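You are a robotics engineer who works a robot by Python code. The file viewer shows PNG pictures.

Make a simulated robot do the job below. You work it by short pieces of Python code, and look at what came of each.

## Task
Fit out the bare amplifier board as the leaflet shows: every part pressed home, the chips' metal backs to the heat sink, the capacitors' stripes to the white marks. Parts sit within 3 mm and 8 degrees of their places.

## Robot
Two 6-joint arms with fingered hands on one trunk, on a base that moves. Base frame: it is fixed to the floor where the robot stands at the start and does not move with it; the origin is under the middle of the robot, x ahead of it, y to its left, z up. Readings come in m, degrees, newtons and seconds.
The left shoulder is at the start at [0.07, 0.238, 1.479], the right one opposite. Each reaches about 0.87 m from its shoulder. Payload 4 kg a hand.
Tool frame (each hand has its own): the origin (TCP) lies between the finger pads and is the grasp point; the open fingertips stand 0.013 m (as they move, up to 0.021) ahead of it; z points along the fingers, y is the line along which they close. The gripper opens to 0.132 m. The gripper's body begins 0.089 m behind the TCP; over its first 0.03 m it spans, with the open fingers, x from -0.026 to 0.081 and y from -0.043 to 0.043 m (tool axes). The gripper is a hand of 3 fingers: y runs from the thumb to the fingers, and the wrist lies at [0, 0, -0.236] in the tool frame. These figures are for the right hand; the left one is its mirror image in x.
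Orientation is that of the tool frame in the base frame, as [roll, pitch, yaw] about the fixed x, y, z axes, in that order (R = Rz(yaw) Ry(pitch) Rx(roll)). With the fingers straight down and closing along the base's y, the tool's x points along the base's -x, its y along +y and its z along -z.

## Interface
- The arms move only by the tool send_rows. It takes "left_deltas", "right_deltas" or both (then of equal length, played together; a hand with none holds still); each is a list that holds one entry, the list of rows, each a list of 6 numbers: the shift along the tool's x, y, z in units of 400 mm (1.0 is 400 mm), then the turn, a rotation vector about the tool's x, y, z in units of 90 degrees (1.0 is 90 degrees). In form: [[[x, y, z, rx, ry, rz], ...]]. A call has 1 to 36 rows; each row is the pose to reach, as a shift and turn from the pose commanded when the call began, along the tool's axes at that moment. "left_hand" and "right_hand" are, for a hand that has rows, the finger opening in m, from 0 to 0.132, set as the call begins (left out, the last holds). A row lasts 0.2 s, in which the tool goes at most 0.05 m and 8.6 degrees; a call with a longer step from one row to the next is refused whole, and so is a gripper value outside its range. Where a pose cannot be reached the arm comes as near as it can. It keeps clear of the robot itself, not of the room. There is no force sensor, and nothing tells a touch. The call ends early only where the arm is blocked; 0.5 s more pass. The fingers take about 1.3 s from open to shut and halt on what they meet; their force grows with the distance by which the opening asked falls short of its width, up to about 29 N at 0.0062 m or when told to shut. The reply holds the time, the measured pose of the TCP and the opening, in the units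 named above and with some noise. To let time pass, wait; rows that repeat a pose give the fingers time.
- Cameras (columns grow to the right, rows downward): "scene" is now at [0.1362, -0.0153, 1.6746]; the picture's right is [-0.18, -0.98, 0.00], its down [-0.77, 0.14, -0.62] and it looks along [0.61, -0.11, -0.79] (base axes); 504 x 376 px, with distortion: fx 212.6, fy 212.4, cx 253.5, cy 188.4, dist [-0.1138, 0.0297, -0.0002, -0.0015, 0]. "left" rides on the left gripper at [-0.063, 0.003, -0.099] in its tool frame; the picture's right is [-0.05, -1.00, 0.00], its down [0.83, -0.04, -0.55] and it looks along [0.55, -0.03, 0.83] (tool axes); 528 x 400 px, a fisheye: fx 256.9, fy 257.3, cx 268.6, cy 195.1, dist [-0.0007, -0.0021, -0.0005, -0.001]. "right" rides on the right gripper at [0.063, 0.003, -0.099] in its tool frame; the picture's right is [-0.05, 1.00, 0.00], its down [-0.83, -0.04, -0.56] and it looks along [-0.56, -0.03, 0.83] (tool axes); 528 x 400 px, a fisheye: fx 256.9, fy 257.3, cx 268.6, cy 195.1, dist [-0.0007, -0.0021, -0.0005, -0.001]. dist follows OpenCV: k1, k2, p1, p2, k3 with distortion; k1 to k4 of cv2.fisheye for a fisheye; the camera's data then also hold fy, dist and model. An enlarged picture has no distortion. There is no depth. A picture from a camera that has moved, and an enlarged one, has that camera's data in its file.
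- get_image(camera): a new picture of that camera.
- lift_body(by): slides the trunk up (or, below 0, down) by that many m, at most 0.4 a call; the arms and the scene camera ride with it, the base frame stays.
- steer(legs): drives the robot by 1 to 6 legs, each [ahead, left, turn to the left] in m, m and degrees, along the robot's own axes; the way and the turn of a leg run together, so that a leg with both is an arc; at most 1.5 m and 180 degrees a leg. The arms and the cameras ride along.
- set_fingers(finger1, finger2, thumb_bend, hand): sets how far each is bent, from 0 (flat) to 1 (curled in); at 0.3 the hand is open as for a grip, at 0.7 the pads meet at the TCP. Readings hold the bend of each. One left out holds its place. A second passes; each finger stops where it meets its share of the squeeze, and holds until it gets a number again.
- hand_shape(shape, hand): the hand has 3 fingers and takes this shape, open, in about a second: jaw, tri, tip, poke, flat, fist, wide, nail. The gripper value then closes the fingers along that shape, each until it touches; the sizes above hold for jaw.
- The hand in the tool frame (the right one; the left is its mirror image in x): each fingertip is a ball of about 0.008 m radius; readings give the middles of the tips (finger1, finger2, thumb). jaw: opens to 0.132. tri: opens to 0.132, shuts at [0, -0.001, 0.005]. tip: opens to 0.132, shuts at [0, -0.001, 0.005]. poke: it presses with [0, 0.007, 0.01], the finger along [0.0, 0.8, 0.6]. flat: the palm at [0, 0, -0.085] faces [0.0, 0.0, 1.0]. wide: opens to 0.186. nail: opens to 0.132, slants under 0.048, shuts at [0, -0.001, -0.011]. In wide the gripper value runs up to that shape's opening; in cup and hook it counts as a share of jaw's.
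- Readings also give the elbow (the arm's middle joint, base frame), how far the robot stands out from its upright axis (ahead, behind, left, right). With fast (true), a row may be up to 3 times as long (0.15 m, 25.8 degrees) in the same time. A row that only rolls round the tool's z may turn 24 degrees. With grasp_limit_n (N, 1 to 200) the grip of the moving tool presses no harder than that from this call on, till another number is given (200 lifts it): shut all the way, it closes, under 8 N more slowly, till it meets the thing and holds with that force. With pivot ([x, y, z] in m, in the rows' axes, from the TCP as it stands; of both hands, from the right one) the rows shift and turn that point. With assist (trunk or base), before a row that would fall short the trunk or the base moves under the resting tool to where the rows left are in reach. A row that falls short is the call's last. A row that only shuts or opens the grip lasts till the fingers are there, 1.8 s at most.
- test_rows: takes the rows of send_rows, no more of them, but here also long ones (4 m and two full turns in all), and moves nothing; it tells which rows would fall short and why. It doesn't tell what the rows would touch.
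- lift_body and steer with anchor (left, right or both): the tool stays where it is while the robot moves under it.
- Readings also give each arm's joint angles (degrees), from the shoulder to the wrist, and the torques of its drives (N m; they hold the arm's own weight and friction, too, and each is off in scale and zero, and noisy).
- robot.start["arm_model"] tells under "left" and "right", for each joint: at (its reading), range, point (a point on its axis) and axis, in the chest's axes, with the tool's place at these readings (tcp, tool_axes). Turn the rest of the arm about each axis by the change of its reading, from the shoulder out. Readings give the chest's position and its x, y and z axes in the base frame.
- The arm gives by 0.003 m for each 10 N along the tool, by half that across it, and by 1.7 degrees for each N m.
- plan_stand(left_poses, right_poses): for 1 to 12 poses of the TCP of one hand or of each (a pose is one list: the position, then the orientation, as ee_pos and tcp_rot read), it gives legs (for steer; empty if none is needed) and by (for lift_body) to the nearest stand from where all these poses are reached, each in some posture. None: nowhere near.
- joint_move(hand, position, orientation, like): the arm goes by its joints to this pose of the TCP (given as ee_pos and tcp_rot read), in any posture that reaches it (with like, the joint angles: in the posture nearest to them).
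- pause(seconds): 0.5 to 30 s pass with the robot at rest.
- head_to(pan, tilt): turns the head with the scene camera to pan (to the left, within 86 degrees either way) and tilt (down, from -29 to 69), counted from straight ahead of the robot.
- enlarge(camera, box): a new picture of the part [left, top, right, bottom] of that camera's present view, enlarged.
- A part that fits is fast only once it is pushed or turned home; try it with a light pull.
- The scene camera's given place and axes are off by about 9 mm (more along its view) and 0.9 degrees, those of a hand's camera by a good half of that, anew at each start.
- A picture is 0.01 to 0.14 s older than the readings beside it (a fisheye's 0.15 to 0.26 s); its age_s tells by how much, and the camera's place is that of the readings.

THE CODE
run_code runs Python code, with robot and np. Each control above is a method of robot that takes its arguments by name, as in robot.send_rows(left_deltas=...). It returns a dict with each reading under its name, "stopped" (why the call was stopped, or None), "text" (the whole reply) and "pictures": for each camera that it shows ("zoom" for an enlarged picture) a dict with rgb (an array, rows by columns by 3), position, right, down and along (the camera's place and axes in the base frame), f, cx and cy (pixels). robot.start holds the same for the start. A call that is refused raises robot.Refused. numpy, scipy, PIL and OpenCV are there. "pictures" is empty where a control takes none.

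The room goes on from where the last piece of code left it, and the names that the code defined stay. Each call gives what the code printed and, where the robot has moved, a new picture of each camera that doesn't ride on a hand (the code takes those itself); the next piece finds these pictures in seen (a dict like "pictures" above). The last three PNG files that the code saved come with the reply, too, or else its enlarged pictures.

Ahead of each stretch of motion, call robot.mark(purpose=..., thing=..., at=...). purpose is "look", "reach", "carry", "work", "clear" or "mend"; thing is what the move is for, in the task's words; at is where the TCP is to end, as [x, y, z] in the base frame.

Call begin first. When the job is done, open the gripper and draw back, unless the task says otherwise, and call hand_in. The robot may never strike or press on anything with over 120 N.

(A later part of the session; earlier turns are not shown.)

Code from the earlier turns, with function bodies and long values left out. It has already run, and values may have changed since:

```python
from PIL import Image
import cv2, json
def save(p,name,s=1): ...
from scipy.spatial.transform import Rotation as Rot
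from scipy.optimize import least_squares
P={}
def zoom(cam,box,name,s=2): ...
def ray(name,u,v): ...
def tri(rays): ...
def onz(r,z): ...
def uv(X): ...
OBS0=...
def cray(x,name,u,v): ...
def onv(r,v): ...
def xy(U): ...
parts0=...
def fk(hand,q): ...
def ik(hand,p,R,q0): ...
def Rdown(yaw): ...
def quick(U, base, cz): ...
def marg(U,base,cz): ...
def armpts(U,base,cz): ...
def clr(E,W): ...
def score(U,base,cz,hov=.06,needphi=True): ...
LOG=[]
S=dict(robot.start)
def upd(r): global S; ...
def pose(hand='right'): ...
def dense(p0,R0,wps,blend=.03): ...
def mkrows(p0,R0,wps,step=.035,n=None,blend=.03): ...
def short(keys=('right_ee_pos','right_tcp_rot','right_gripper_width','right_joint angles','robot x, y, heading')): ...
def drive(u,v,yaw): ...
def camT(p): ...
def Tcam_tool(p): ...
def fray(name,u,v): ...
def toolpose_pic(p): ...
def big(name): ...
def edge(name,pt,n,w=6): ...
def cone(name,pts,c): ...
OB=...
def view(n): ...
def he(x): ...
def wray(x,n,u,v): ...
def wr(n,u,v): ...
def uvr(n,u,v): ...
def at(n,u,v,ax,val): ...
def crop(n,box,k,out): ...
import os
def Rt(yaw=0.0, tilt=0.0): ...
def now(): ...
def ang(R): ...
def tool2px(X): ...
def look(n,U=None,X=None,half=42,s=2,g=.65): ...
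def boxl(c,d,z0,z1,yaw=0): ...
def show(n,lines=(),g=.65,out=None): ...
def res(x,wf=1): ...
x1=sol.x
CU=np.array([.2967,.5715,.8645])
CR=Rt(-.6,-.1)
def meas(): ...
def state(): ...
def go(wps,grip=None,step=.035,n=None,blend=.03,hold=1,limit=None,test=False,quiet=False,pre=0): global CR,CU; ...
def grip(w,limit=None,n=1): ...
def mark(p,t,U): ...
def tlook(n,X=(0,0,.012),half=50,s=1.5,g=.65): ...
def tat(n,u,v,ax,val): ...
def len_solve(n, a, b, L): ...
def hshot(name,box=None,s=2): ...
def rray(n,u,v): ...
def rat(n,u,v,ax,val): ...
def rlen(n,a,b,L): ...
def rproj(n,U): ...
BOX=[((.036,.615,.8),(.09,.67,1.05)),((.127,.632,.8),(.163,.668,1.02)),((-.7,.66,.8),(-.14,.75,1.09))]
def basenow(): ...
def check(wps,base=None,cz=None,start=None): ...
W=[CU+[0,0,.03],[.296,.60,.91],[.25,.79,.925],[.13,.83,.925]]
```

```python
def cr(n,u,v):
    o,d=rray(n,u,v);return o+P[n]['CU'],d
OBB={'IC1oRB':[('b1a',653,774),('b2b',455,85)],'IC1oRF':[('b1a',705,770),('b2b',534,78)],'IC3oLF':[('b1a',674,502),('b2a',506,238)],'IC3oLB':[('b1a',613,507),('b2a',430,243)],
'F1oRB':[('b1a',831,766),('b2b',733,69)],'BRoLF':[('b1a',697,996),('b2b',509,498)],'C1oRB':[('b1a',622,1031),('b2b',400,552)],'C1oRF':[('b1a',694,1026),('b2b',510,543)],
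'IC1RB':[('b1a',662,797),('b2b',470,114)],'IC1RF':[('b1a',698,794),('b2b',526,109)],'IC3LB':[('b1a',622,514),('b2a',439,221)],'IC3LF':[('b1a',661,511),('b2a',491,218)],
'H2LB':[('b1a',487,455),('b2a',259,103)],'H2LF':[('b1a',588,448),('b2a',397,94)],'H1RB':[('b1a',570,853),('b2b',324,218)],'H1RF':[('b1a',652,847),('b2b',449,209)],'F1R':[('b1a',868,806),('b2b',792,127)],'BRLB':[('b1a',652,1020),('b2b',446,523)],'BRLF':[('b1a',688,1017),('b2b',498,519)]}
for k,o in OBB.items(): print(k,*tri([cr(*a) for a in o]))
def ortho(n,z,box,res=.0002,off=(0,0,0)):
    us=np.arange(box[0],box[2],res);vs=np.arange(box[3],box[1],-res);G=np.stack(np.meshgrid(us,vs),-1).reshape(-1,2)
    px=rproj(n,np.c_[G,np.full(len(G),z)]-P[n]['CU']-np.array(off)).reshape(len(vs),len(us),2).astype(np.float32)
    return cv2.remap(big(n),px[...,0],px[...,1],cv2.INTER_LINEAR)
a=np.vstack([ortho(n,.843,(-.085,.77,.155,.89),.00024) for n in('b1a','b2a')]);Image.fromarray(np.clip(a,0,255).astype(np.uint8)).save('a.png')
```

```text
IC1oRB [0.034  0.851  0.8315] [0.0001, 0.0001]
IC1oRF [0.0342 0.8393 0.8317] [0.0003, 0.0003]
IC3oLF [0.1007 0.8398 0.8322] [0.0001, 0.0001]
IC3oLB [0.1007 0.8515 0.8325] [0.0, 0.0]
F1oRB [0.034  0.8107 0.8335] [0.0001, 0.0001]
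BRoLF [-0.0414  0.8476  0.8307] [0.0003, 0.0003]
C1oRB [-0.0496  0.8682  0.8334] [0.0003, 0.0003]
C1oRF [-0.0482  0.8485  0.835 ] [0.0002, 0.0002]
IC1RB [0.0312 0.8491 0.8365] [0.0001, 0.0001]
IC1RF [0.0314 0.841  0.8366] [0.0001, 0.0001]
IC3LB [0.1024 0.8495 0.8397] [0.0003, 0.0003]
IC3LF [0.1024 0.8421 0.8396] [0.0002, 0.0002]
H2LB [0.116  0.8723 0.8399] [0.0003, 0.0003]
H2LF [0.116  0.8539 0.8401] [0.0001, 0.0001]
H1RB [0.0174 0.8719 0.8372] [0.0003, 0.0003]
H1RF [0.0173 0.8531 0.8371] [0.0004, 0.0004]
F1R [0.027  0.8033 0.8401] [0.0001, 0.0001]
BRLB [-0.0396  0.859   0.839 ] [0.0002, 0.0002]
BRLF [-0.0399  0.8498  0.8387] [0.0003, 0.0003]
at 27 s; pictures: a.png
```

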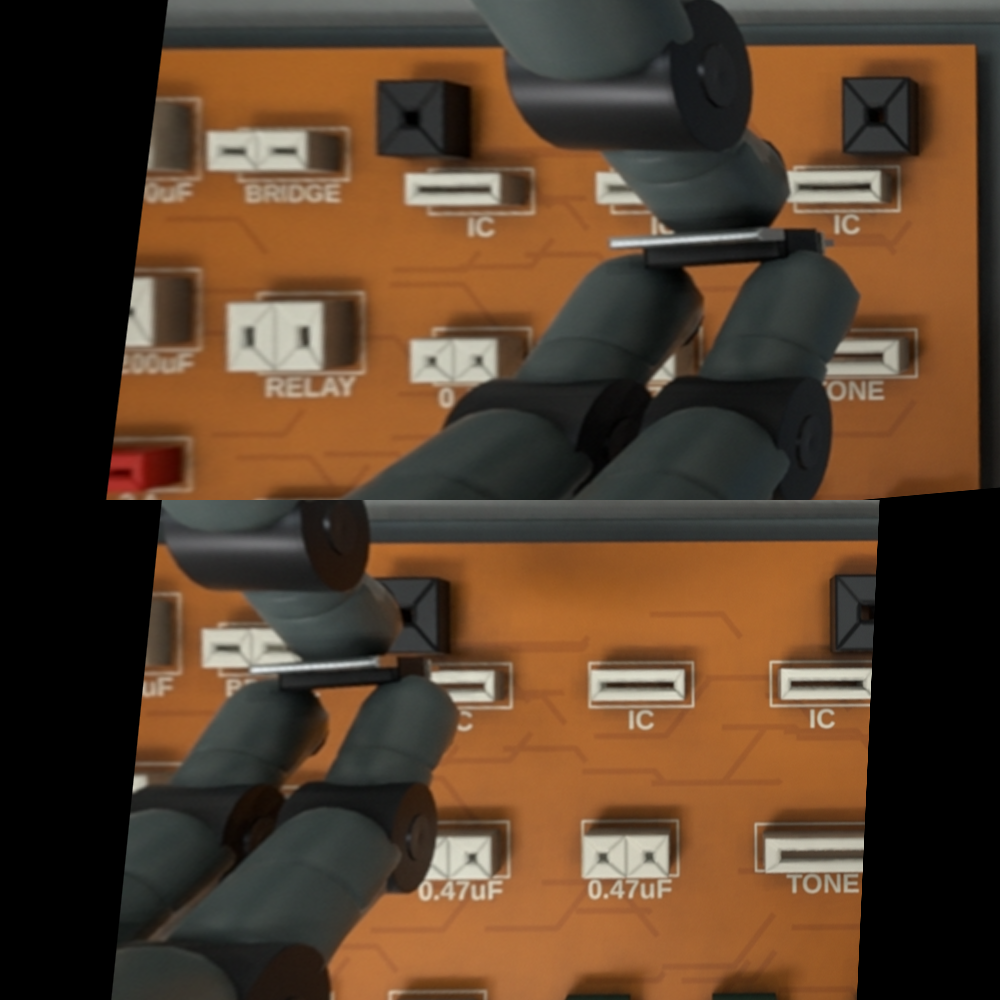

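```python
for p in[(293,511),(321,556),(348,600),(421,721),(440,752),(458,781),(180,326),(511,866)]: print(at('h3b',*p,'z',.863),end=' ')
print()
P['h5a']=P['b1a'];P['h5b']=P['b1b'];P['h6a']=P['b2a'];P['h6b']=P['b2b']
ren={'b1a':'h5a','b1b':'h5b','b2a':'h6a','b2b':'h6b'}
for k,o in OBB.items(): OB[k]=[(ren[a[0]],a[1],a[2]) for a in o]
OB['treble']=OBS0['treble']+[('h5b',435,410)];OB['VOL']=[('h2c',649,417),('l1',100,487),('h6a',1028,531)];OB['BASS']=[('l1',178,463),('s_board2',639,343),('h5b',413,611)]
OB['board BL']=OBS0['board BL']+[('h6b',357,691)];OB['board BR']=[('h5a',402,274),('s_board2',672,132),('h2c',244,207)];OB['board FR']=[('h5b',557,271),('l1',274,515)]
OB['plateBR']+=[('h5a',357,221)];OB['H2LB']+=[];OB['O2']+=[('h6a',952,749)];OB['relay']+=[('h5a',845,963)]
OB['C1hR']=[('h6b',460,609),('l0',818,226)];OB['C1hL']=[('h6b',465,651),('l0',796,235)];OB['F2R']=[('h6a',743,453),('l1',117,341)];OB['F2L']=[('h6a',738,527),('l1',92,351)];OB['F1R']+=[('l0',1032,357)]
OB['C2hL']=[('h6b',695,632),('l0',837,385)];OB['IC3']=OBS0['IC3']+[('h5a',635,455),('h6a',456,100)][:1];OB['IC2']=[('l1',101,176),('s_board2',527,237),('h6a',487,491)]
VW=['h2','h3','h4','h5','h6']
sol=least_squares(res,np.r_[x1,np.zeros(12)],loss='soft_l1',x_scale=.003);x2=sol.x;print(sol.cost);print(x2.reshape(-1,6)*[1000,1000,1000,57.3,57.3,57.3])
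for j,n in enumerate(('h2a','h3a','h4a','h5a','h6a')):
    t,R=toolpose_pic(P[n]);c=np.array([.2,0,0]);B=Rot.from_rotvec(x2[21:24]).as_matrix();tt=B@(t-c)+c+x2[18:21]+x2[24+6*j:27+6*j]
    print(n,'BA',uv(tt),ang(Rot.from_rotvec(x2[27+6*j:30+6*j]).as_matrix()@B@R),'pic',uv(t),'ee',uv(np.array(P[n]['S']['right_ee_pos'])))
for n,obs in list(OB.items()):
    if any(a[0][:2] in('h5','h6') for a in obs) or n in('tabL','tabR','sTL','sTR'): X,e=tri([wray(x2,*a) for a in obs]);print(n,uv(X),max(e))
```

```text
[0.3854 0.7599 0.863 ] [0.3772 0.7599 0.863 ] [0.3685 0.7599 0.863 ] [0.3404 0.7604 0.863 ] [0.3321 0.7604 0.863 ] [0.3238 0.7604 0.863 ] [0.4135 0.7597 0.863 ] [0.296  0.7602 0.863 ] 
30.987056926904838
[[  0.439    2.0163 -10.7678   0.0173   0.2179  -0.1269]
 [ -3.5192  -2.3089  13.1282  -0.2535   1.1154  -0.7275]
 [ -3.6866  -6.1488  -9.2317  -0.0998  -0.3634  -0.1453]
 [  0.0707  -0.5887  -0.457    0.0065   0.0077  -0.0143]
 [  1.5415  -0.0377  -0.2523  -0.0178  -0.0245   0.0063]
 [ -0.2366   0.3514   0.6583   0.0226  -0.0212  -0.0234]
 [ -0.3936  -0.4287  -0.9189   0.0001   0.0059   0.0209]
 [  0.3563   0.2629   0.1154  -0.0053  -0.0043  -0.0109]
 [ -0.6767  -0.3091  -0.39     0.0019   0.0042  -0.0017]]
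h2a BA [0.281  0.5942 1.0005] [ 0.741   0.3467 -0.02  ] pic [0.2797 0.5928 1.0013] ee [0.2797 0.5928 1.0013]
h3a BA [0.281  0.5947 0.9111] [ 0.6649  0.3796 -0.0801] pic [0.2806 0.5948 0.911 ] ee [0.2794 0.594  0.9107]
h4a BA [0.2974 0.5721 0.8642] [-0.5615 -0.2655 -0.0155] pic [0.2963 0.5726 0.8657] ee [0.2957 0.572  0.8631]
h5a BA [0.1294 0.8317 0.9227] [-0.6116 -2.9517 -0.177 ] pic [0.1286 0.8313 0.9231] ee [0.1281 0.8314 0.9234]
h6a BA [0.0253 0.8492 0.8933] [-0.5976 -3.0983 -0.2671] pic [0.0243 0.8499 0.8942] ee [0.0235 0.8489 0.8932]
sTL [0.2856 0.7338 0.8626] 0.0007
sTR [0.4244 0.732  0.8623] 0.0004
tabL [0.2884 0.5748 0.8536] 0.0003
tabR [0.3083 0.5746 0.8529] 0.0008
VOL [0.0605 0.762  0.8526] 0.0002
plateBR [0.155  0.8899 0.8275] 0.0001
O2 [0.0205 0.7618 0.8436] 0.0006
treble [0.1323 0.7623 0.8524] 0.0003
IC3 [0.1158 0.8468 0.8428] 0.0003
board BL [-0.076   0.8812  0.8362] 0.0002
relay [-0.0159  0.8114  0.8438] 0.0006
IC1oRB [0.0381 0.8521 0.8346] 0.0001
IC1oRF [0.0383 0.8408 0.8348] 0.0001
IC3oLF [0.1029 0.8412 0.8357] 0.0
IC3oLB [0.103  0.8525 0.8359] 0.0002
F1oRB [0.038  0.813  0.8367] 0.0001
BRoLF [-0.035   0.8489  0.8339] 0.0002
C1oRB [-0.043   0.869   0.8364] 0.0001
C1oRF [-0.0416  0.8498  0.838 ] 0.0003
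IC1RB [0.0354 0.8503 0.8395] 0.0001
IC1RF [0.0355 0.8425 0.8396] 0.0
IC3LB [0.1046 0.8506 0.8429] 0.0001
IC3LF [0.1046 0.8434 0.8428] 0.0
H2LB [0.1179 0.8727 0.8431] 0.0001
H2LF [0.1179 0.8548 0.8433] 0.0
H1RB [0.0219 0.8725 0.84  ] 0.0001
H1RF [0.0218 0.8542 0.84  ] 0.0002
F1R [0.0311 0.8058 0.843 ] 0.0003
BRLB [-0.0334  0.86    0.8418] 0.0
BRLF [-0.0336  0.8511  0.8416] 0.0001
BASS [0.0966 0.7621 0.8531] 0.0005
board BR [0.1474 0.8822 0.8356] 0.0004
board FR [0.1484 0.7384 0.8354] 0.0001
C1hR [-0.0513  0.8592  0.8433] 0.0
C1hL [-0.0614  0.8592  0.8432] 0.0
F2R [0.0735 0.8058 0.8438] 0.0001
F2L [0.0627 0.8057 0.8432] 0.0001
C2hL [-0.0611  0.8173  0.8434] 0.0001
IC2 [0.0709 0.8468 0.8425] 0.0004
at 27 s; pictures: none, as the robot has not moved
```

```python
TC,RC=he(x2)
def rlenx(n,a,b,L):return rlen(n,a,b,L)
c,y=rlen('c10',(459.5,497),(528,934.5),.02);print(c,y)
for nm,p,du in[('tabbase',(452,426),.01),('bodybot',(425,320),.01),('shoulder top',(434,310),.009),('shoulder bot',(432,293),.009),('blade bot',(468,258),.009),('blade top',(470,289),.009),('body top fr',(535,406),.01)]:
    print(nm,rat('c10',*p,'u',c[0]+du)-c)
c6,y=rlen('c6',(382,391),(397,666),.02)
for nm,p,du in[('tabbase',(378,347),.01),('bodybot',(361,279),.01),('shoulder bot',(366,262),.009),('holder',(323,215),.012),('floor',(326,185),.012)]:
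    print('c6',nm,rat('c6',*p,'u',c6[0]+du)-c6)
def fitpose(n,pts,x0=None,sig=(.003,.003,.001,4,2,6),px=1.5):
    M=np.array([p[0] for p in pts],float);I=np.array([p[1] for p in pts],float);x0=np.array(x0,float)
    f=lambda x:np.r_[((rproj(n,Rot.from_rotvec(np.radians(x[3:])).apply(M)+x[:3])-I)/px).ravel(),(x-x0)/sig]
    s=least_squares(f,x0,x_scale=[.001]*3+[1]*3);print(n,'pos mm',(s.x[:3]*1000).round(2),'rot u,v,z',s.x[3:].round(2),'rms',np.sqrt((s.fun[:-6]**2).mean()).round(2)*px);return s.x
```

```text
[0.0009 0.0013 0.0052] 3.36
tabbase [ 0.01    0.0008 -0.0062]
bodybot [ 0.01    0.0017 -0.0167]
shoulder top [ 0.009   0.0014 -0.0201]
shoulder bot [ 0.009   0.0015 -0.022 ]
blade bot [ 0.009  -0.0002 -0.0256]
blade top [ 0.009  -0.0002 -0.0221]
body top fr [ 0.01   -0.0025 -0.0075]
c6 tabbase [ 0.01   -0.0002 -0.0061]
c6 bodybot [ 0.01    0.0006 -0.0168]
c6 shoulder bot [ 0.009   0.0003 -0.0219]
c6 holder [ 0.012   0.003  -0.0236]
c6 floor [ 0.012   0.0027 -0.0293]
at 27 s; pictures: none, as the robot has not moved
```

```python
OFF=np.array([.0023,.0012,-.0017])   # board frame minus commanded frame
def rel(n,U): return np.array(U)-OFF-P[n]['CU']
def sockl(n,c,d,z=.8432): return boxl(rel(n,[*c,z]),np.array(d),*(2*[rel(n,[*c,z])[2]]),.25)
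IC={1:(.0259,.8466),2:(.0709,.8468),3:(.1158,.847)}
go([([.0227,.8457,.880],Rt(-3.9,-4.5)),([.0227,.8457,.871],Rt(-3.9,-4.5))],step=.008,blend=.005)
tlook('c11',X=(0,0,.018),s=2,half=42);show('c11',[sockl('c11',IC[1],(.0222,.0074))])
```

```text
cmd [0.0227 0.8457 0.871 ] meas-cmd mm [ 0.8  2.  -2. ] ang [-3.81 -4.71 -0.27] w 0.0006 q [49.0, -2.1, 0.0, 28.7, 0.4, -82.0, -154.1] t 28.7
at 29 s; pictures: scene, c11.png
```

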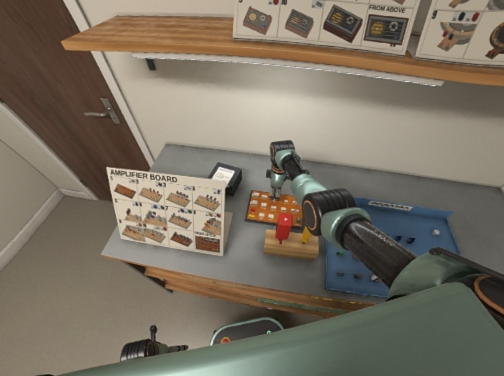

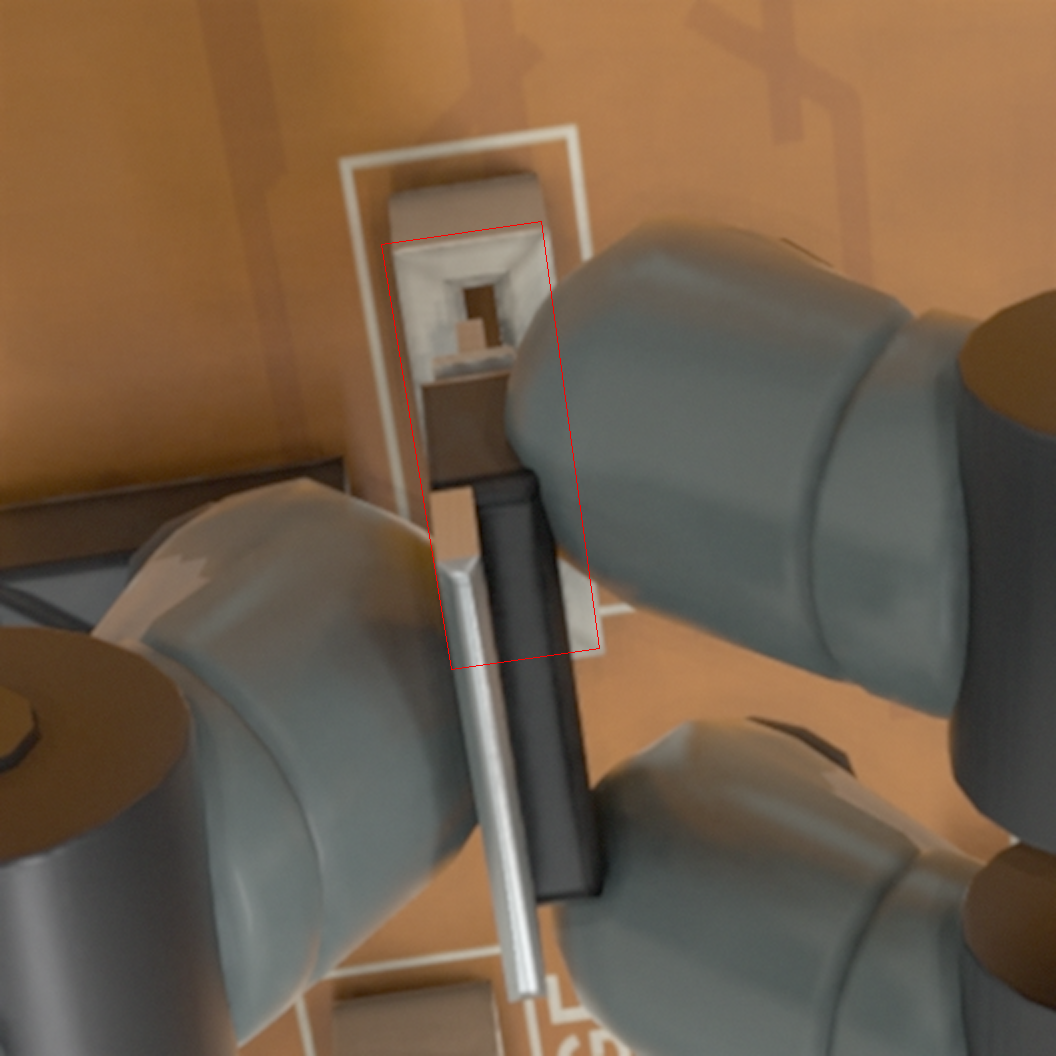

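```python
go([[.0224,.8450,.868],[.0224,.8450,.8605]],step=.003,blend=.002)
tlook('c12',X=(0,0,.018),s=1.5,half=42);show('c12',[sockl('c12',IC[1],(.0222,.0074))]);print(S['right_joint torques'],LOG[-2]['right_joint torques'])
zoom('scene',[258,178,300,210],'a',2)
```

```text
cmd [0.0224 0.845  0.8605] meas-cmd mm [-1.   1.9  0.5] ang [-3.72 -4.67 -0.21] w 0.001 q [51.6, -2.1, 0.0, 22.2, 0.4, -78.0, -154.0] t 30.3
[10.92, 0.37, 0.16, 3.91, 0.08, 0.08, 0.0] [13.11, -0.6, 0.21, 5.25, 0.0, -0.08, 0.07]
at 30 s; pictures: scene, c12.png, a.png
```

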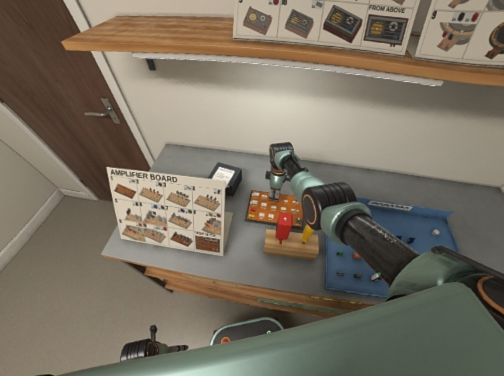

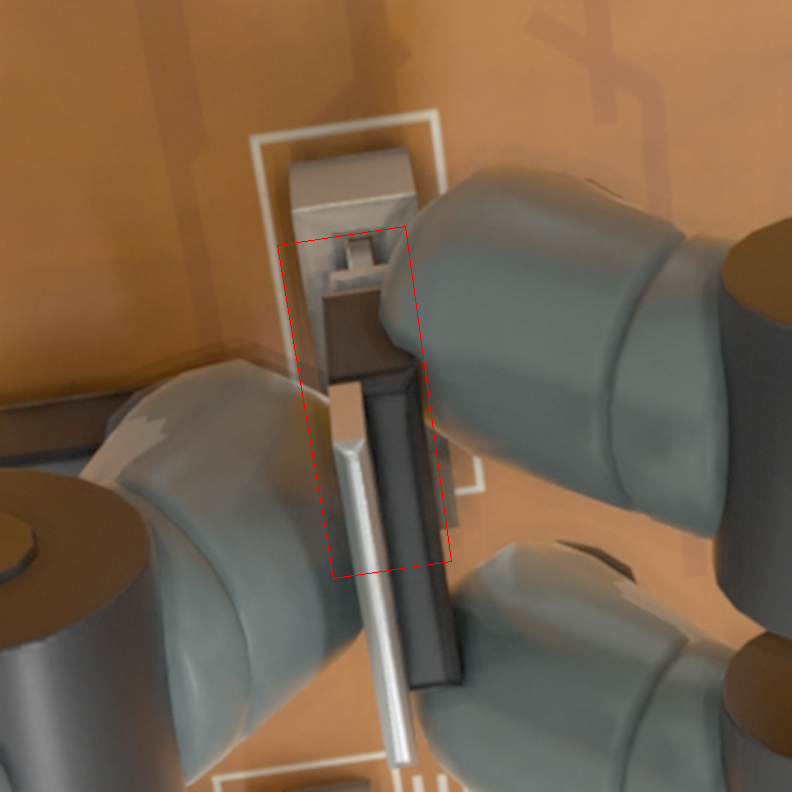

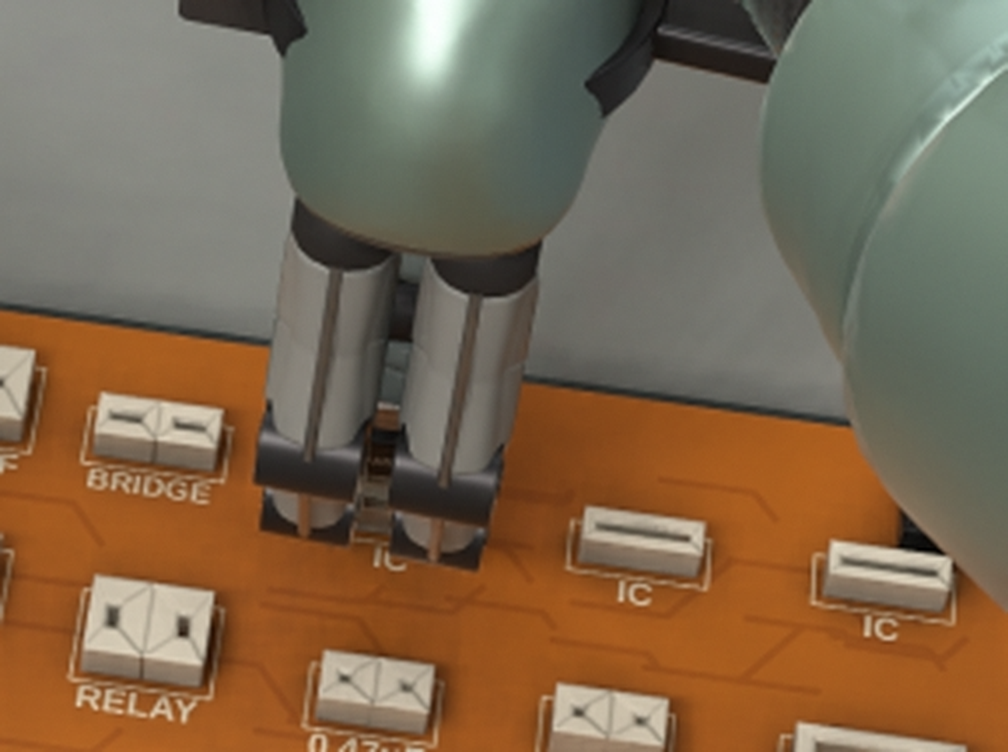

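```python
mark('work','first chip',CU+[0,0,-.006])
go([CU+[.0005,0,-.006]],n=4,pre=2,limit=25,hold=1)
tlook('c13',X=(0,0,.018),s=1.5,half=42);show('c13',[sockl('c13',IC[1],(.0222,.0074))]);print(S['right_joint torques'],S['right_fingertips'])
```

```text
cmd [0.0229 0.845  0.8545] meas-cmd mm [-1.8  3.5  4.5] ang [-4.08 -4.5  -0.02] w 0.0006 q [53.8, -2.0, 0.0, 17.4, 0.6, -75.2, -153.8] t 31.9
[9.71, 0.99, 0.21, 2.87, -0.22, 0.27, -0.06] [[0.0123, 0.0082, 0.0055], [-0.0116, 0.0017, 0.0029], [0.0004, -0.0056, 0.0011]]
at 32 s; pictures: scene, c13.png
```

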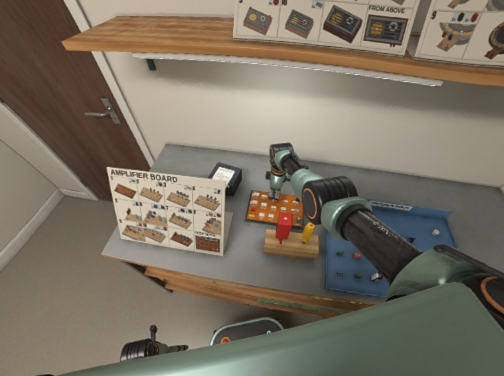

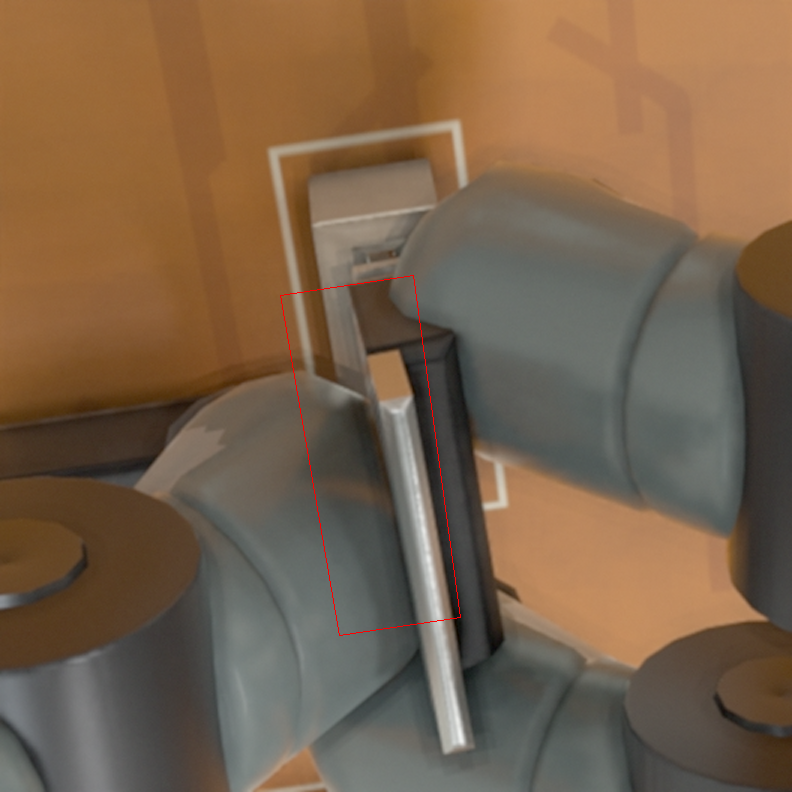

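```python
mark('mend','first chip',CU+[0,0,.008])
go([CU+[-.0005,0,.008]],n=3,grip=.018,limit=5,hold=2)
tlook('c14',X=(0,0,.018),s=2,half=42);show('c14',[sockl('c14',IC[1],(.0222,.0074))]);print(S['right_joint torques'],S['right_fingertips'])
```

```text
cmd [0.0224 0.845  0.8625] meas-cmd mm [-0.   0.8 -1.5] ang [-3.83 -4.68 -0.29] w 0.0189 q [50.1, -2.1, 0.0, 25.1, 0.4, -79.5, -153.9] t 33.3
[13.46, -0.01, 0.23, 5.18, 0.09, -0.12, 0.04] [[0.0121, 0.0163, 0.005], [-0.0128, 0.0179, 0.0057], [0.0002, -0.0173, 0.0044]]
at 33 s; pictures: scene, c14.png
```

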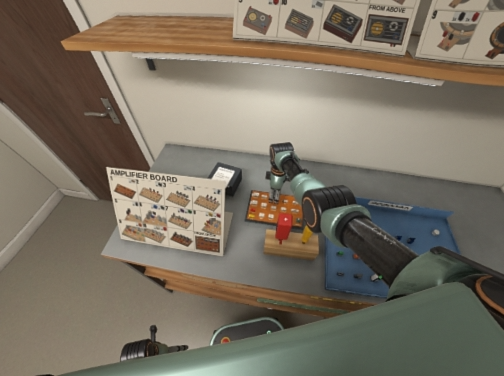

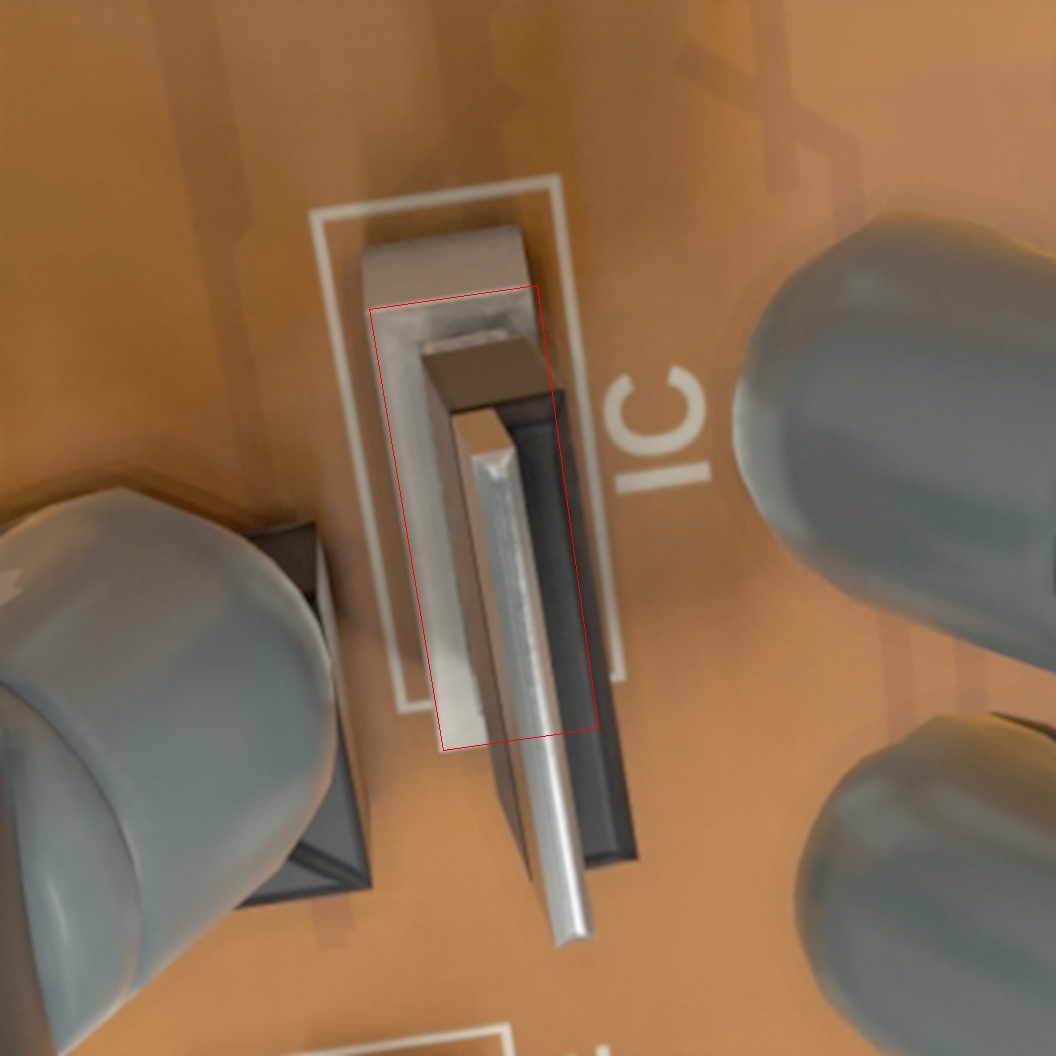

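```python
CM={'tnb':(.01,.0023,0),'tnf':(.01,.0006,0),'tfb':(-.01,.0023,0),'tff':(-.01,.0006,0),'bnb':(.01,.0023,-.0063),'btnf':(.01,-.0023,-.0068),'btff':(-.01,-.0023,-.0068),'bbnb':(.01,.0023,-.0168),'bbnf':(.01,-.0023,-.0168),'bbfb':(-.01,.0023,-.0168)}
def chipfit(n,**k): return fitpose(n,[(CM[a],b) for a,b in k.items()],[0,0,.005,0,0,0],(.01,.01,.01,10,10,10))
x=chipfit('c14',tnb=(473,457),tnf=(515,446),tfb=(555,946),tff=(594,935),bnb=(452,415),btnf=(565,391),btff=(637,858),bbnb=(420,355),bbnf=(527,336),bbfb=(498,797))
for d in(0,-.022,-.03):print(d,x[:3]+Rot.from_rotvec(np.radians(x[3:])).apply([0,0,d])+CU+OFF)
x=chipfit('c6',tnb=(368,392),tnf=(396,390),tfb=(384,667),tff=(409,666),bnb=(364,348),btnf=(439,339),btff=(447,605),bbnb=(361,279),bbnf=(431,276))
x=chipfit('c10',tnb=(440,499),tnf=(479,495),tfb=(510,936),tff=(546,933),bnb=(432,429),btnf=(535,406),btff=(603,832),bbnb=(425,320))
zoom('scene',[262,186,290,207],'a',2)
```

```text
c14 pos mm [ 5.12 -2.12  6.34] rot u,v,z [5.96 8.95 0.73] rms 1.065
0 [0.0298 0.8441 0.8671]
-0.022 [0.0264 0.8463 0.8455]
-0.03 [0.0251 0.8472 0.8377]
c6 pos mm [ 0.21 -0.92  5.71] rot u,v,z [ 0.02  0.02 -1.49] rms 0.705
c10 pos mm [ 0.88 -0.04  4.91] rot u,v,z [ 1.32 -0.04  3.49] rms 3.3600000000000003
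at 33 s; pictures: a.png
```

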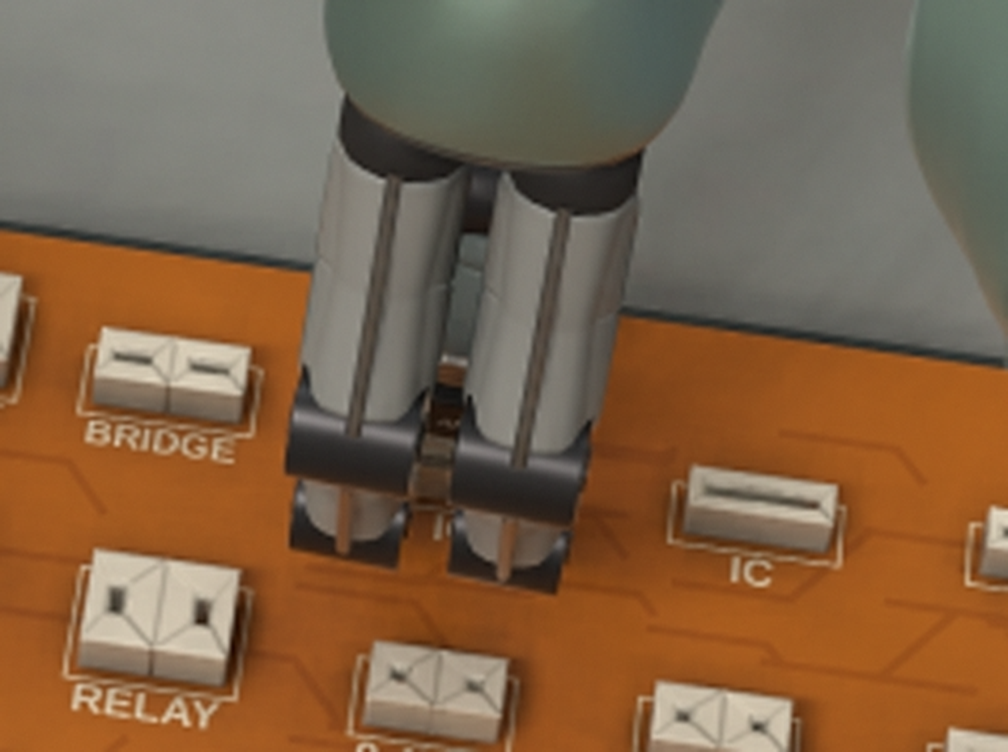

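```python
mark('work','first chip',[.0225,.8274,.872])
go([[.0224,.845,.888],[.0225,.8274,.8895],[.0225,.8274,.884]],step=.01,blend=.006,hold=0)
go([[.0228,.8272,.8735]],n=5,hold=1)
tlook('c15',X=(0,-.014,.022),s=1.5,half=42);print(S['right_joint torques'],S['right_fingertips'])
```

```text
cmd [0.0225 0.8274 0.884 ] meas-cmd mm [-0.7  1.9 -0.8] ang [-3.93 -4.69 -0.22] w 0.0193 q [41.1, -3.0, 0.0, 45.4, -0.5, -90.8, -153.4] t 35.0
cmd [0.0228 0.8272 0.8735] meas-cmd mm [-3.9  3.4  7.4] ang [-3.77 -3.94  0.09] w 0.0184 q [41.6, -3.0, 0.0, 43.9, -0.5, -89.1, -153.5] t 36.6
[7.38, 1.43, 0.24, 2.77, -0.7, -0.66, 0.05] [[0.0121, 0.0163, 0.005], [-0.011, 0.0164, 0.0047], [0.0004, -0.0192, 0.0049]]
at 37 s; pictures: scene, c15.png
```

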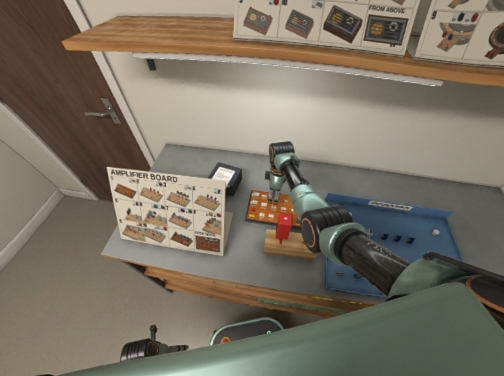

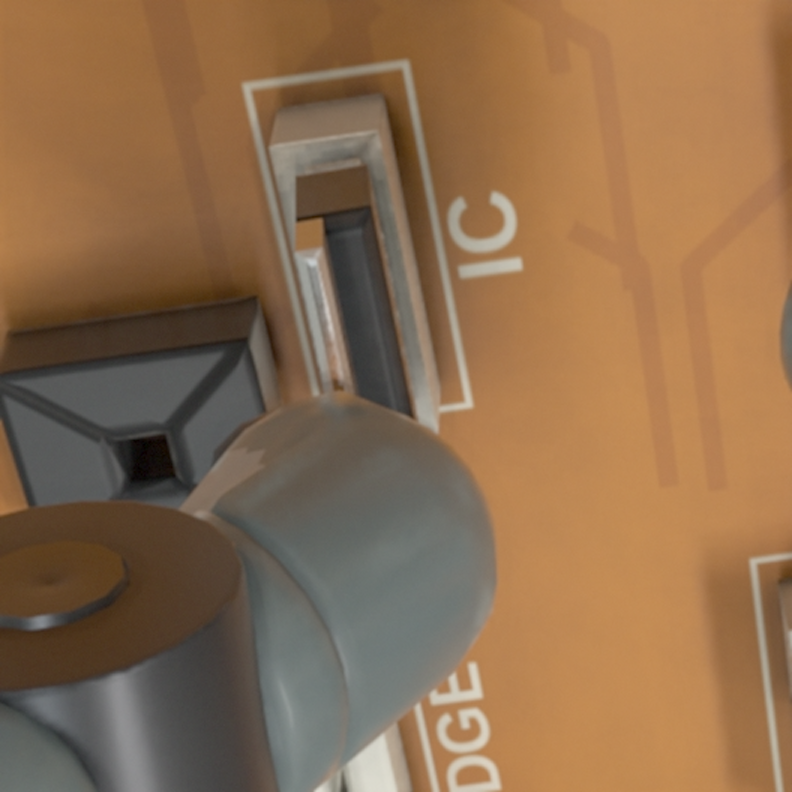

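```python
def locate(n,pts,setoff=False,px=1.5):
    # board-frame points -> TCP position in the board frame; uses the measured orientation
    p=P[n];R0=Rot.from_matrix([toolpose_pic(p)[1],Rot.from_euler('xyz',p['S']['right_tcp_rot'],degrees=True).as_matrix()]).mean().as_matrix();p['CR']=R0
    m=(uv(toolpose_pic(p)[0])+uv(np.array(p['S']['right_ee_pos'])))/2+MB
    M=np.array([a for a,b in pts],float);I=np.array([b for a,b in pts],float)
    s=least_squares(lambda x:np.r_[((rproj(n,M-x)-I)/px).ravel(),(x-m)/[.002,.002,.0007]],m,x_scale=.001);p['T']=s.x
    print(n,'TCP in board frame',s.x,'minus reading',((s.x-m)*1000).round(1),'minus cmd',((s.x-p['CU'])*1000).round(1),'rms',(np.sqrt((s.fun[:-3]**2).mean())*px).round(1));return s.x
MB=np.array([.0013,-.0003,-.0004]);ZB=.8356;ZS=.8432
def rect(c,du,dv,z): return {k:(c[0]+a*du/2,c[1]+b*dv/2+a*du/2*.0044,z) for k,(a,b) in {'nb':(1,1),'nf':(1,-1),'fb':(-1,1),'ff':(-1,-1)}.items()}
o=rect(IC[1],.0255,.0113,ZB);s_=rect(IC[1],.0222,.0074,ZS)
T=locate('c14',[(o['nb'],(312,212)),(o['nf'],(558,177)),(o['ff'],(624,680)),(o['fb'],(401,712)),(s_['nb'],(367,310)),(s_['nf'],(535,287)),(s_['fb'],(441,752))])
T=locate('c15',[(o['nb'],(244,84)),(o['nf'],(408,61)),(o['ff'],(470,408)),(s_['nb'],(271,148)),(s_['nf'],(384,128))])
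x=chipfit('c15',tnb=(296,252),tnf=(323,248),bnb=(296,220),btnf=(371,206),bbnb=(296,178),bbnf=(367,168));print(x[:3]+T)
for k,p in dict(tnb=(296,252),bnb=(296,220),bbnb=(296,178)).items():print(k,rat('c15',*p,'u',.0359-T[0])+T)
```

```text
c14 TCP in board frame [0.0242 0.8461 0.8599] minus reading [ 0.5  0.6 -0.7] minus cmd [ 1.8  1.1 -2.6] rms 2.5
c15 TCP in board frame [0.0224 0.8308 0.8798] minus reading [ 2.2  0.5 -0.7] minus cmd [-0.4  3.6  6.3] rms 2.3
c15 pos mm [  4.89  14.12 -15.66] rot u,v,z [ 4.68  5.02 -0.1 ] rms 1.08
[0.0272 0.8449 0.8641]
tnb [0.0359 0.8477 0.8601]
bnb [0.0359 0.848  0.8547]
bbnb [0.0359 0.8485 0.8472]
at 37 s; pictures: none, as the robot has not moved
```

```python
go([CU+[.001,-.0005,-.005]],n=3,hold=1);print(S['right_joint torques']);tlook('c16',X=(0,-.014,.022),s=1,half=42)
go([[.0225,.8274,.886],[.0235,.845,.888]],step=.008,blend=.004,hold=1)
tlook('c17',X=(0,0,.035),s=2,half=36)
```

```text
cmd [0.0238 0.8267 0.8685] meas-cmd mm [-5.2  4.9  9.9] ang [-3.64 -3.57  0.2 ] w 0.0198 q [41.6, -3.0, 0.0, 43.5, -0.5, -88.2, -153.5] t 37.6
[4.9, 2.31, 0.26, 0.85, -0.71, -1.12, 0.11]
cmd [0.0235 0.845  0.888 ] meas-cmd mm [-0.5  2.  -0.7] ang [-3.95 -4.66 -0.17] w 0.0186 q [46.4, -2.1, 0.0, 36.6, 0.3, -87.3, -153.9] t 39.8
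at 40 s; pictures: scene, c16.png, c17.png
```

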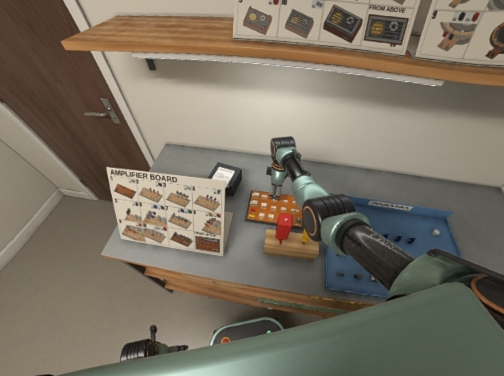

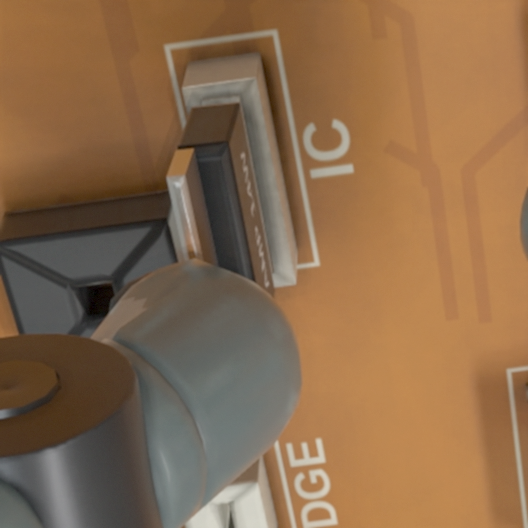

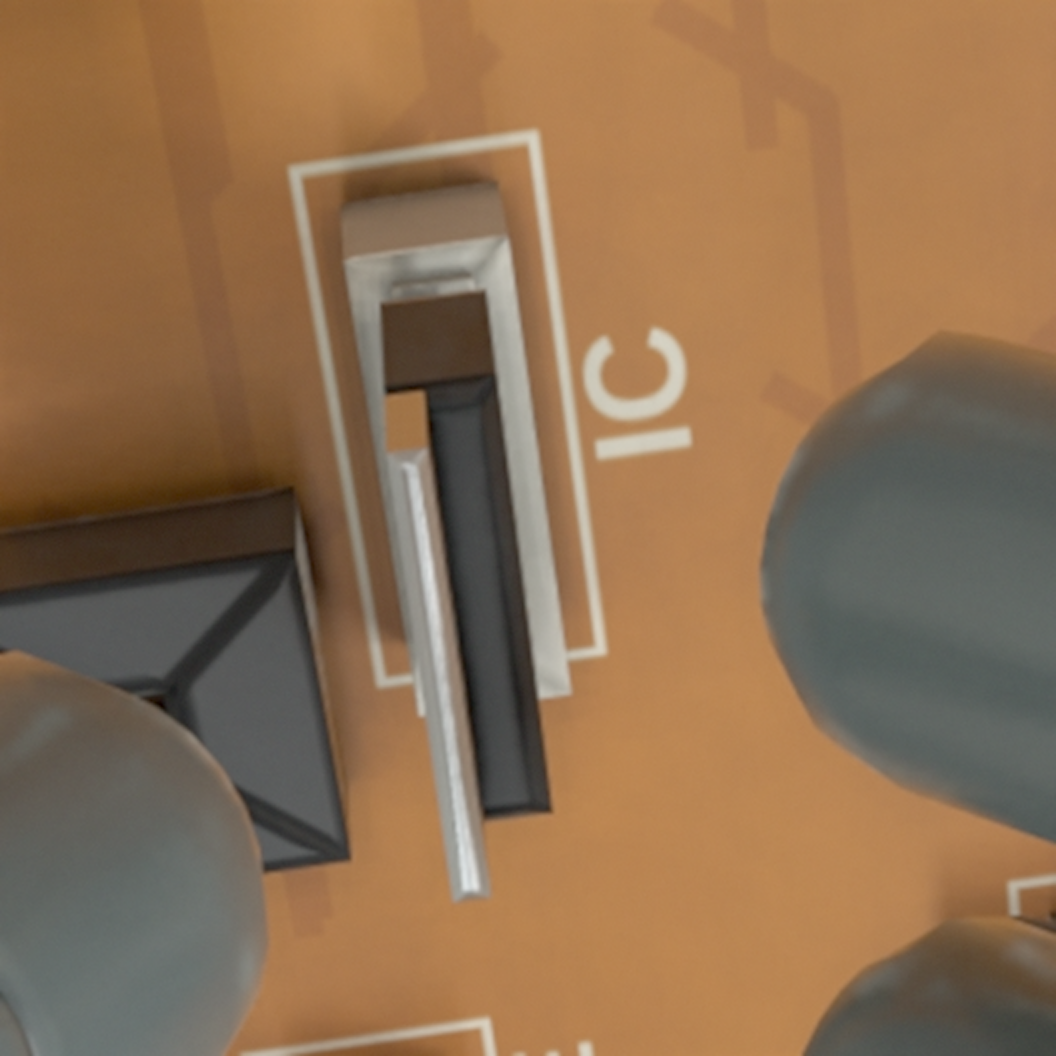

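```python
T=locate('c17',[(o['nb'],(293,169)),(o['nf'],(536,133)),(o['ff'],(603,652)),(o['fb'],(381,685)),(s_['nb'],(345,262)),(s_['nf'],(510,236)),(s_['ff'],(571,693)),(s_['fb'],(418,715))])
x=chipfit('c17',tnb=(388,454),tnf=(428,448),tfb=(453,903),tff=(490,899),bnb=(386,394),btnf=(495,376),btff=(551,811),bbnb=(382,303),bbnf=(486,291));print(x[:3]+T)
```

```text
c17 TCP in board frame [0.026  0.8469 0.8864] minus reading [ 1.7  0.2 -0.5] minus cmd [ 2.5  1.9 -1.6] rms 2.7
c17 pos mm [  0.17   0.23 -21.88] rot u,v,z [-1.14 -0.42 -0.71] rms 1.3800000000000001
[0.0262 0.8471 0.8645]
at 40 s; pictures: none, as the robot has not moved
```

```python
mark('work','first chip',[.024,.845,.862])
go([([.024,.845,.862],Rt(-.3,-3))],step=.012,hold=0)
grip(0,limit=3);tlook('c18',X=(0,0,.018),s=1,half=42)
go([CU+[0,0,.005]],n=3,hold=1);tlook('c19',X=(0,0,.018),s=1,half=42);print(S['right_joint torques'])
Image.fromarray(np.hstack([np.asarray(Image.open(n+'.png')) for n in('c18','c19')])).save('a.png');os.remove('c18.png');os.remove('c19.png')
```

```text
cmd [0.024 0.845 0.862] meas-cmd mm [-0.3  1.9 -1.3] ang [-0.37 -3.14 -0.15] w 0.0186 q [46.6, -2.2, 0.0, 31.5, -0.5, -81.0, -157.3] t 41.2
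cmd [0.024 0.845 0.862] meas-cmd mm [ 0.1  2.  -1.4] ang [-0.39 -3.13 -0.21] w 0.0002 q [46.6, -2.2, 0.0, 31.5, -0.5, -81.0, -157.3] t 42.5
tips [[0.0122, 0.0084, 0.0048], [-0.0116, 0.0088, 0.0044], [-0.0003, -0.0095, 0.0042]] [0.7, 0.7, 0.7]
cmd [0.024 0.845 0.867] meas-cmd mm [ 1.5  0.6 -1.1] ang [-0.38 -3.12 -0.17] w 0.0 q [45.7, -2.2, 0.0, 34.2, -0.5, -82.6, -157.3] t 43.4
[13.53, 0.4, 0.28, 5.38, 0.1, -0.45, 0.01]
at 43 s; pictures: scene, a.png
```

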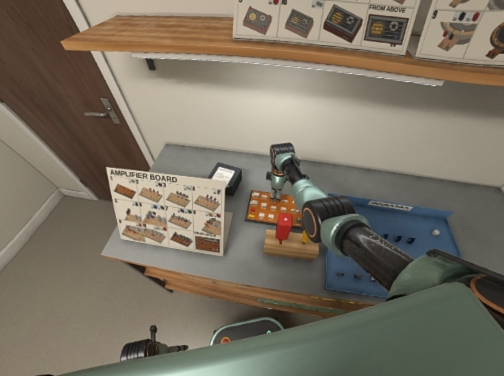

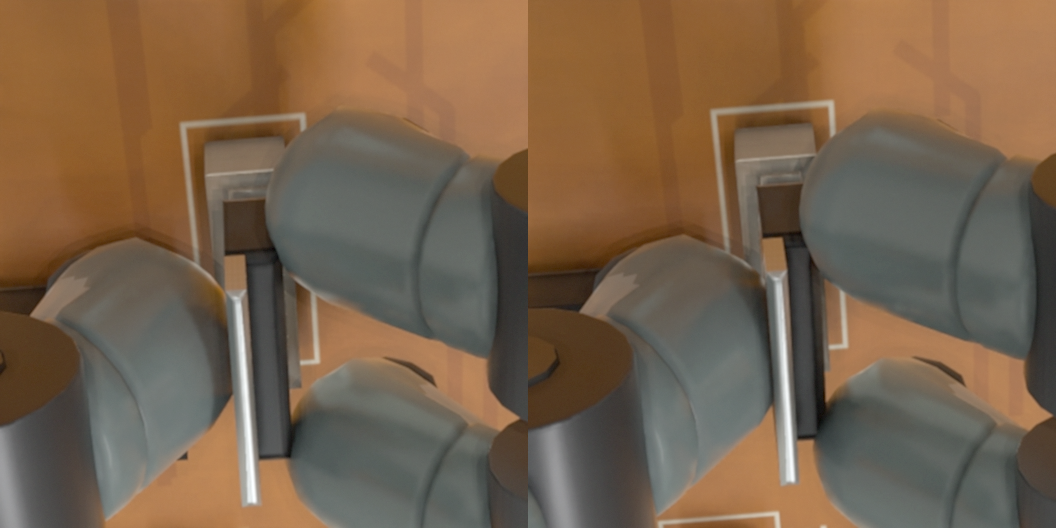

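```python
x1=x2
def at(n,u,v,ax,val):
    o,d=wray(x2,n,u,v);o,d=uv(o),uv(d);i='uvz'.index(ax);return o+d*(val-o[i])/d[i]
zz={'chipA':.853,'bridge':.851,'capA':.870,'chipB':.853,'relay':.849,'capB':.870,'greenA':.848,'orangeA':.849,'fuse3':.848,'greenB':.848,'orangeB':.849,'fuse1':.848,'tone':.854,'knobR':.839,'clipA':.866,'clipB':.866,'clipC':.866,'knobA':.839,'knobB':.839}
for k,z in zz.items():print(k,at(*parts0[k][:3],'z',z)[:2],end='; ')
print();print('chipB',at('r1',823,424,'z',.853),at('s_t3',344,469,'z',.853),'chipC',at('s_t3',709,323,'z',.853))
def drive(u,v,yaw=None,settle=.5):
    global CU,CR
    bx,by,bh=S['robot x, y, heading'];T=xy([u,v,0])[:2]-[bx,by];h=np.radians(bh)
    d=np.array([[np.cos(h),np.sin(h)],[-np.sin(h),np.cos(h)]])@T;t=0. if yaw is None else np.radians(yaw+15-bh)
    if abs(t)>1e-6: d=np.linalg.solve(np.array([[np.sin(t),np.cos(t)-1],[1-np.cos(t),np.sin(t)]])/t,d)
    r=upd(robot.steer(legs=[[float(d[0]),float(d[1]),float(np.degrees(t))]]))
    b=S['robot x, y, heading'];Z=Rot.from_euler('z',b[2]-bh,degrees=True).as_matrix()
    CU=uv(Z@(xy(CU)-[bx,by,0])+[b[0],b[1],0]);CR=Z@CR
    print('base',basenow(),end=' ');state();return r
def ride(U,stand):
    # where the TCP has to be now so that it is at U once the base stands at stand (same heading)
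    return np.array(U)-np.r_[np.array(stand[:2])-basenow()[:2],0]
cB=np.array([.4835,.5715]);st=[.24,.165]
check([[*cB,.848]],base=[*st,20.8],start=[*cB,.905])
W=[CU+[0,0,.035],[.12,.82,.915],[.26,.77,.915],ride([*cB,.905],st)];print(W);check(W)
```

```text
chipA [0.2983 0.5751]; bridge [0.3603 0.5745]; capA [0.4229 0.5732]; chipB [0.4835 0.572 ]; relay [0.5433 0.5681]; capB [0.6096 0.5714]; greenA [0.2994 0.6451]; orangeA [0.3607 0.6473]; fuse3 [0.4221 0.645 ]; greenB [0.4839 0.6446]; orangeB [0.5461 0.6449]; fuse1 [0.607 0.644]; tone [0.6713 0.6463]; knobR [0.7419 0.665 ]; clipA [0.4833 0.7376]; clipB [0.5372 0.7364]; clipC [0.5912 0.737 ]; knobA [0.3468 0.8287]; knobB [0.7271 0.8014]; 
chipB [0.4838 0.5728 0.853 ] [0.4835 0.5727 0.853 ] chipC [0.6685 0.5699 0.853 ]
q1,q2,q4,q6,ez,phi min [-26.7   36.07 112.09  79.38   1.14  30.8 ] max [-24.5   48.06 121.37  81.89   1.19  40.12] forearm clr 0.29 hand clr 0.28
[array([0.024, 0.845, 0.902]), [0.12, 0.82, 0.915], [0.26, 0.77, 0.915], array([0.2869, 0.6012, 0.905 ])]
q1,q2,q4,q6,ez,phi min [-26.7   -2.55  38.69  76.42   1.11  17.21] max [ 42.96  48.06 121.37  97.27   1.19  40.12] forearm clr 0.058 hand clr 0.055
at 43 s; pictures: none, as the robot has not moved
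```

```python
def kidx(n): return n
cB=np.array([.4837,.5713])
mark('clear','first chip',W[0])
go([W[0]],grip=.02,step=.02,pre=1,hold=0,limit=3,quiet=True)
mark('reach','second chip',[*cB,.848])
go([W[1],W[2],(W[3],Rt(-.6,-3))],blend=.06,hold=0)
drive(*st)
OFF=np.array([.0013,.001,-.0014])
go([(np.r_[cB,.880]-OFF,Rt(-.7,-3)),(np.r_[cB,.862]-OFF,Rt(-.7,-3))],step=.015,blend=.012,hold=2)
def chipl(n,c,top=.8533,yaw=-.7):
    r=rel(n,[*c,top]);return [boxl(r+[0,.00145,0],np.array([.02,.0017]),r[2],r[2],yaw)+boxl(r,np.array([.02,.0046]),r[2]-.0168,r[2]-.0168,yaw)[1:2]]
tlook('d1',X=(0,0,.016),s=2,half=42);show('d1',chipl('d1',cB))
```

```text
cmd [0.2869 0.6012 0.905 ] meas-cmd mm [ 1.6  2.1 -0.3] ang [-0.37 -2.93 -0.06] w 0.0203 q [-24.5, 46.7, 0.0, 120.2, 43.4, -89.7, -137.6] t 49.0
base [ 0.2364  0.1636 20.8   ] cmd [0.4799 0.5701 0.905 ] meas-cmd mm [2.2 0.3 0.4] ang [-0.2  -3.09  0.1 ] w 0.0203 q [-24.4, 46.8, 0.0, 120.1, 43.6, -89.7, -137.6] t 51.0
cmd [0.4824 0.5703 0.8634] meas-cmd mm [1.6 1.6 0.1] ang [-0.25 -2.96 -0.06] w 0.0203 q [-23.3, 39.1, 0.0, 113.3, 37.2, -87.8, -144.6] t 52.5
at 53 s; pictures: scene, d1.png
```

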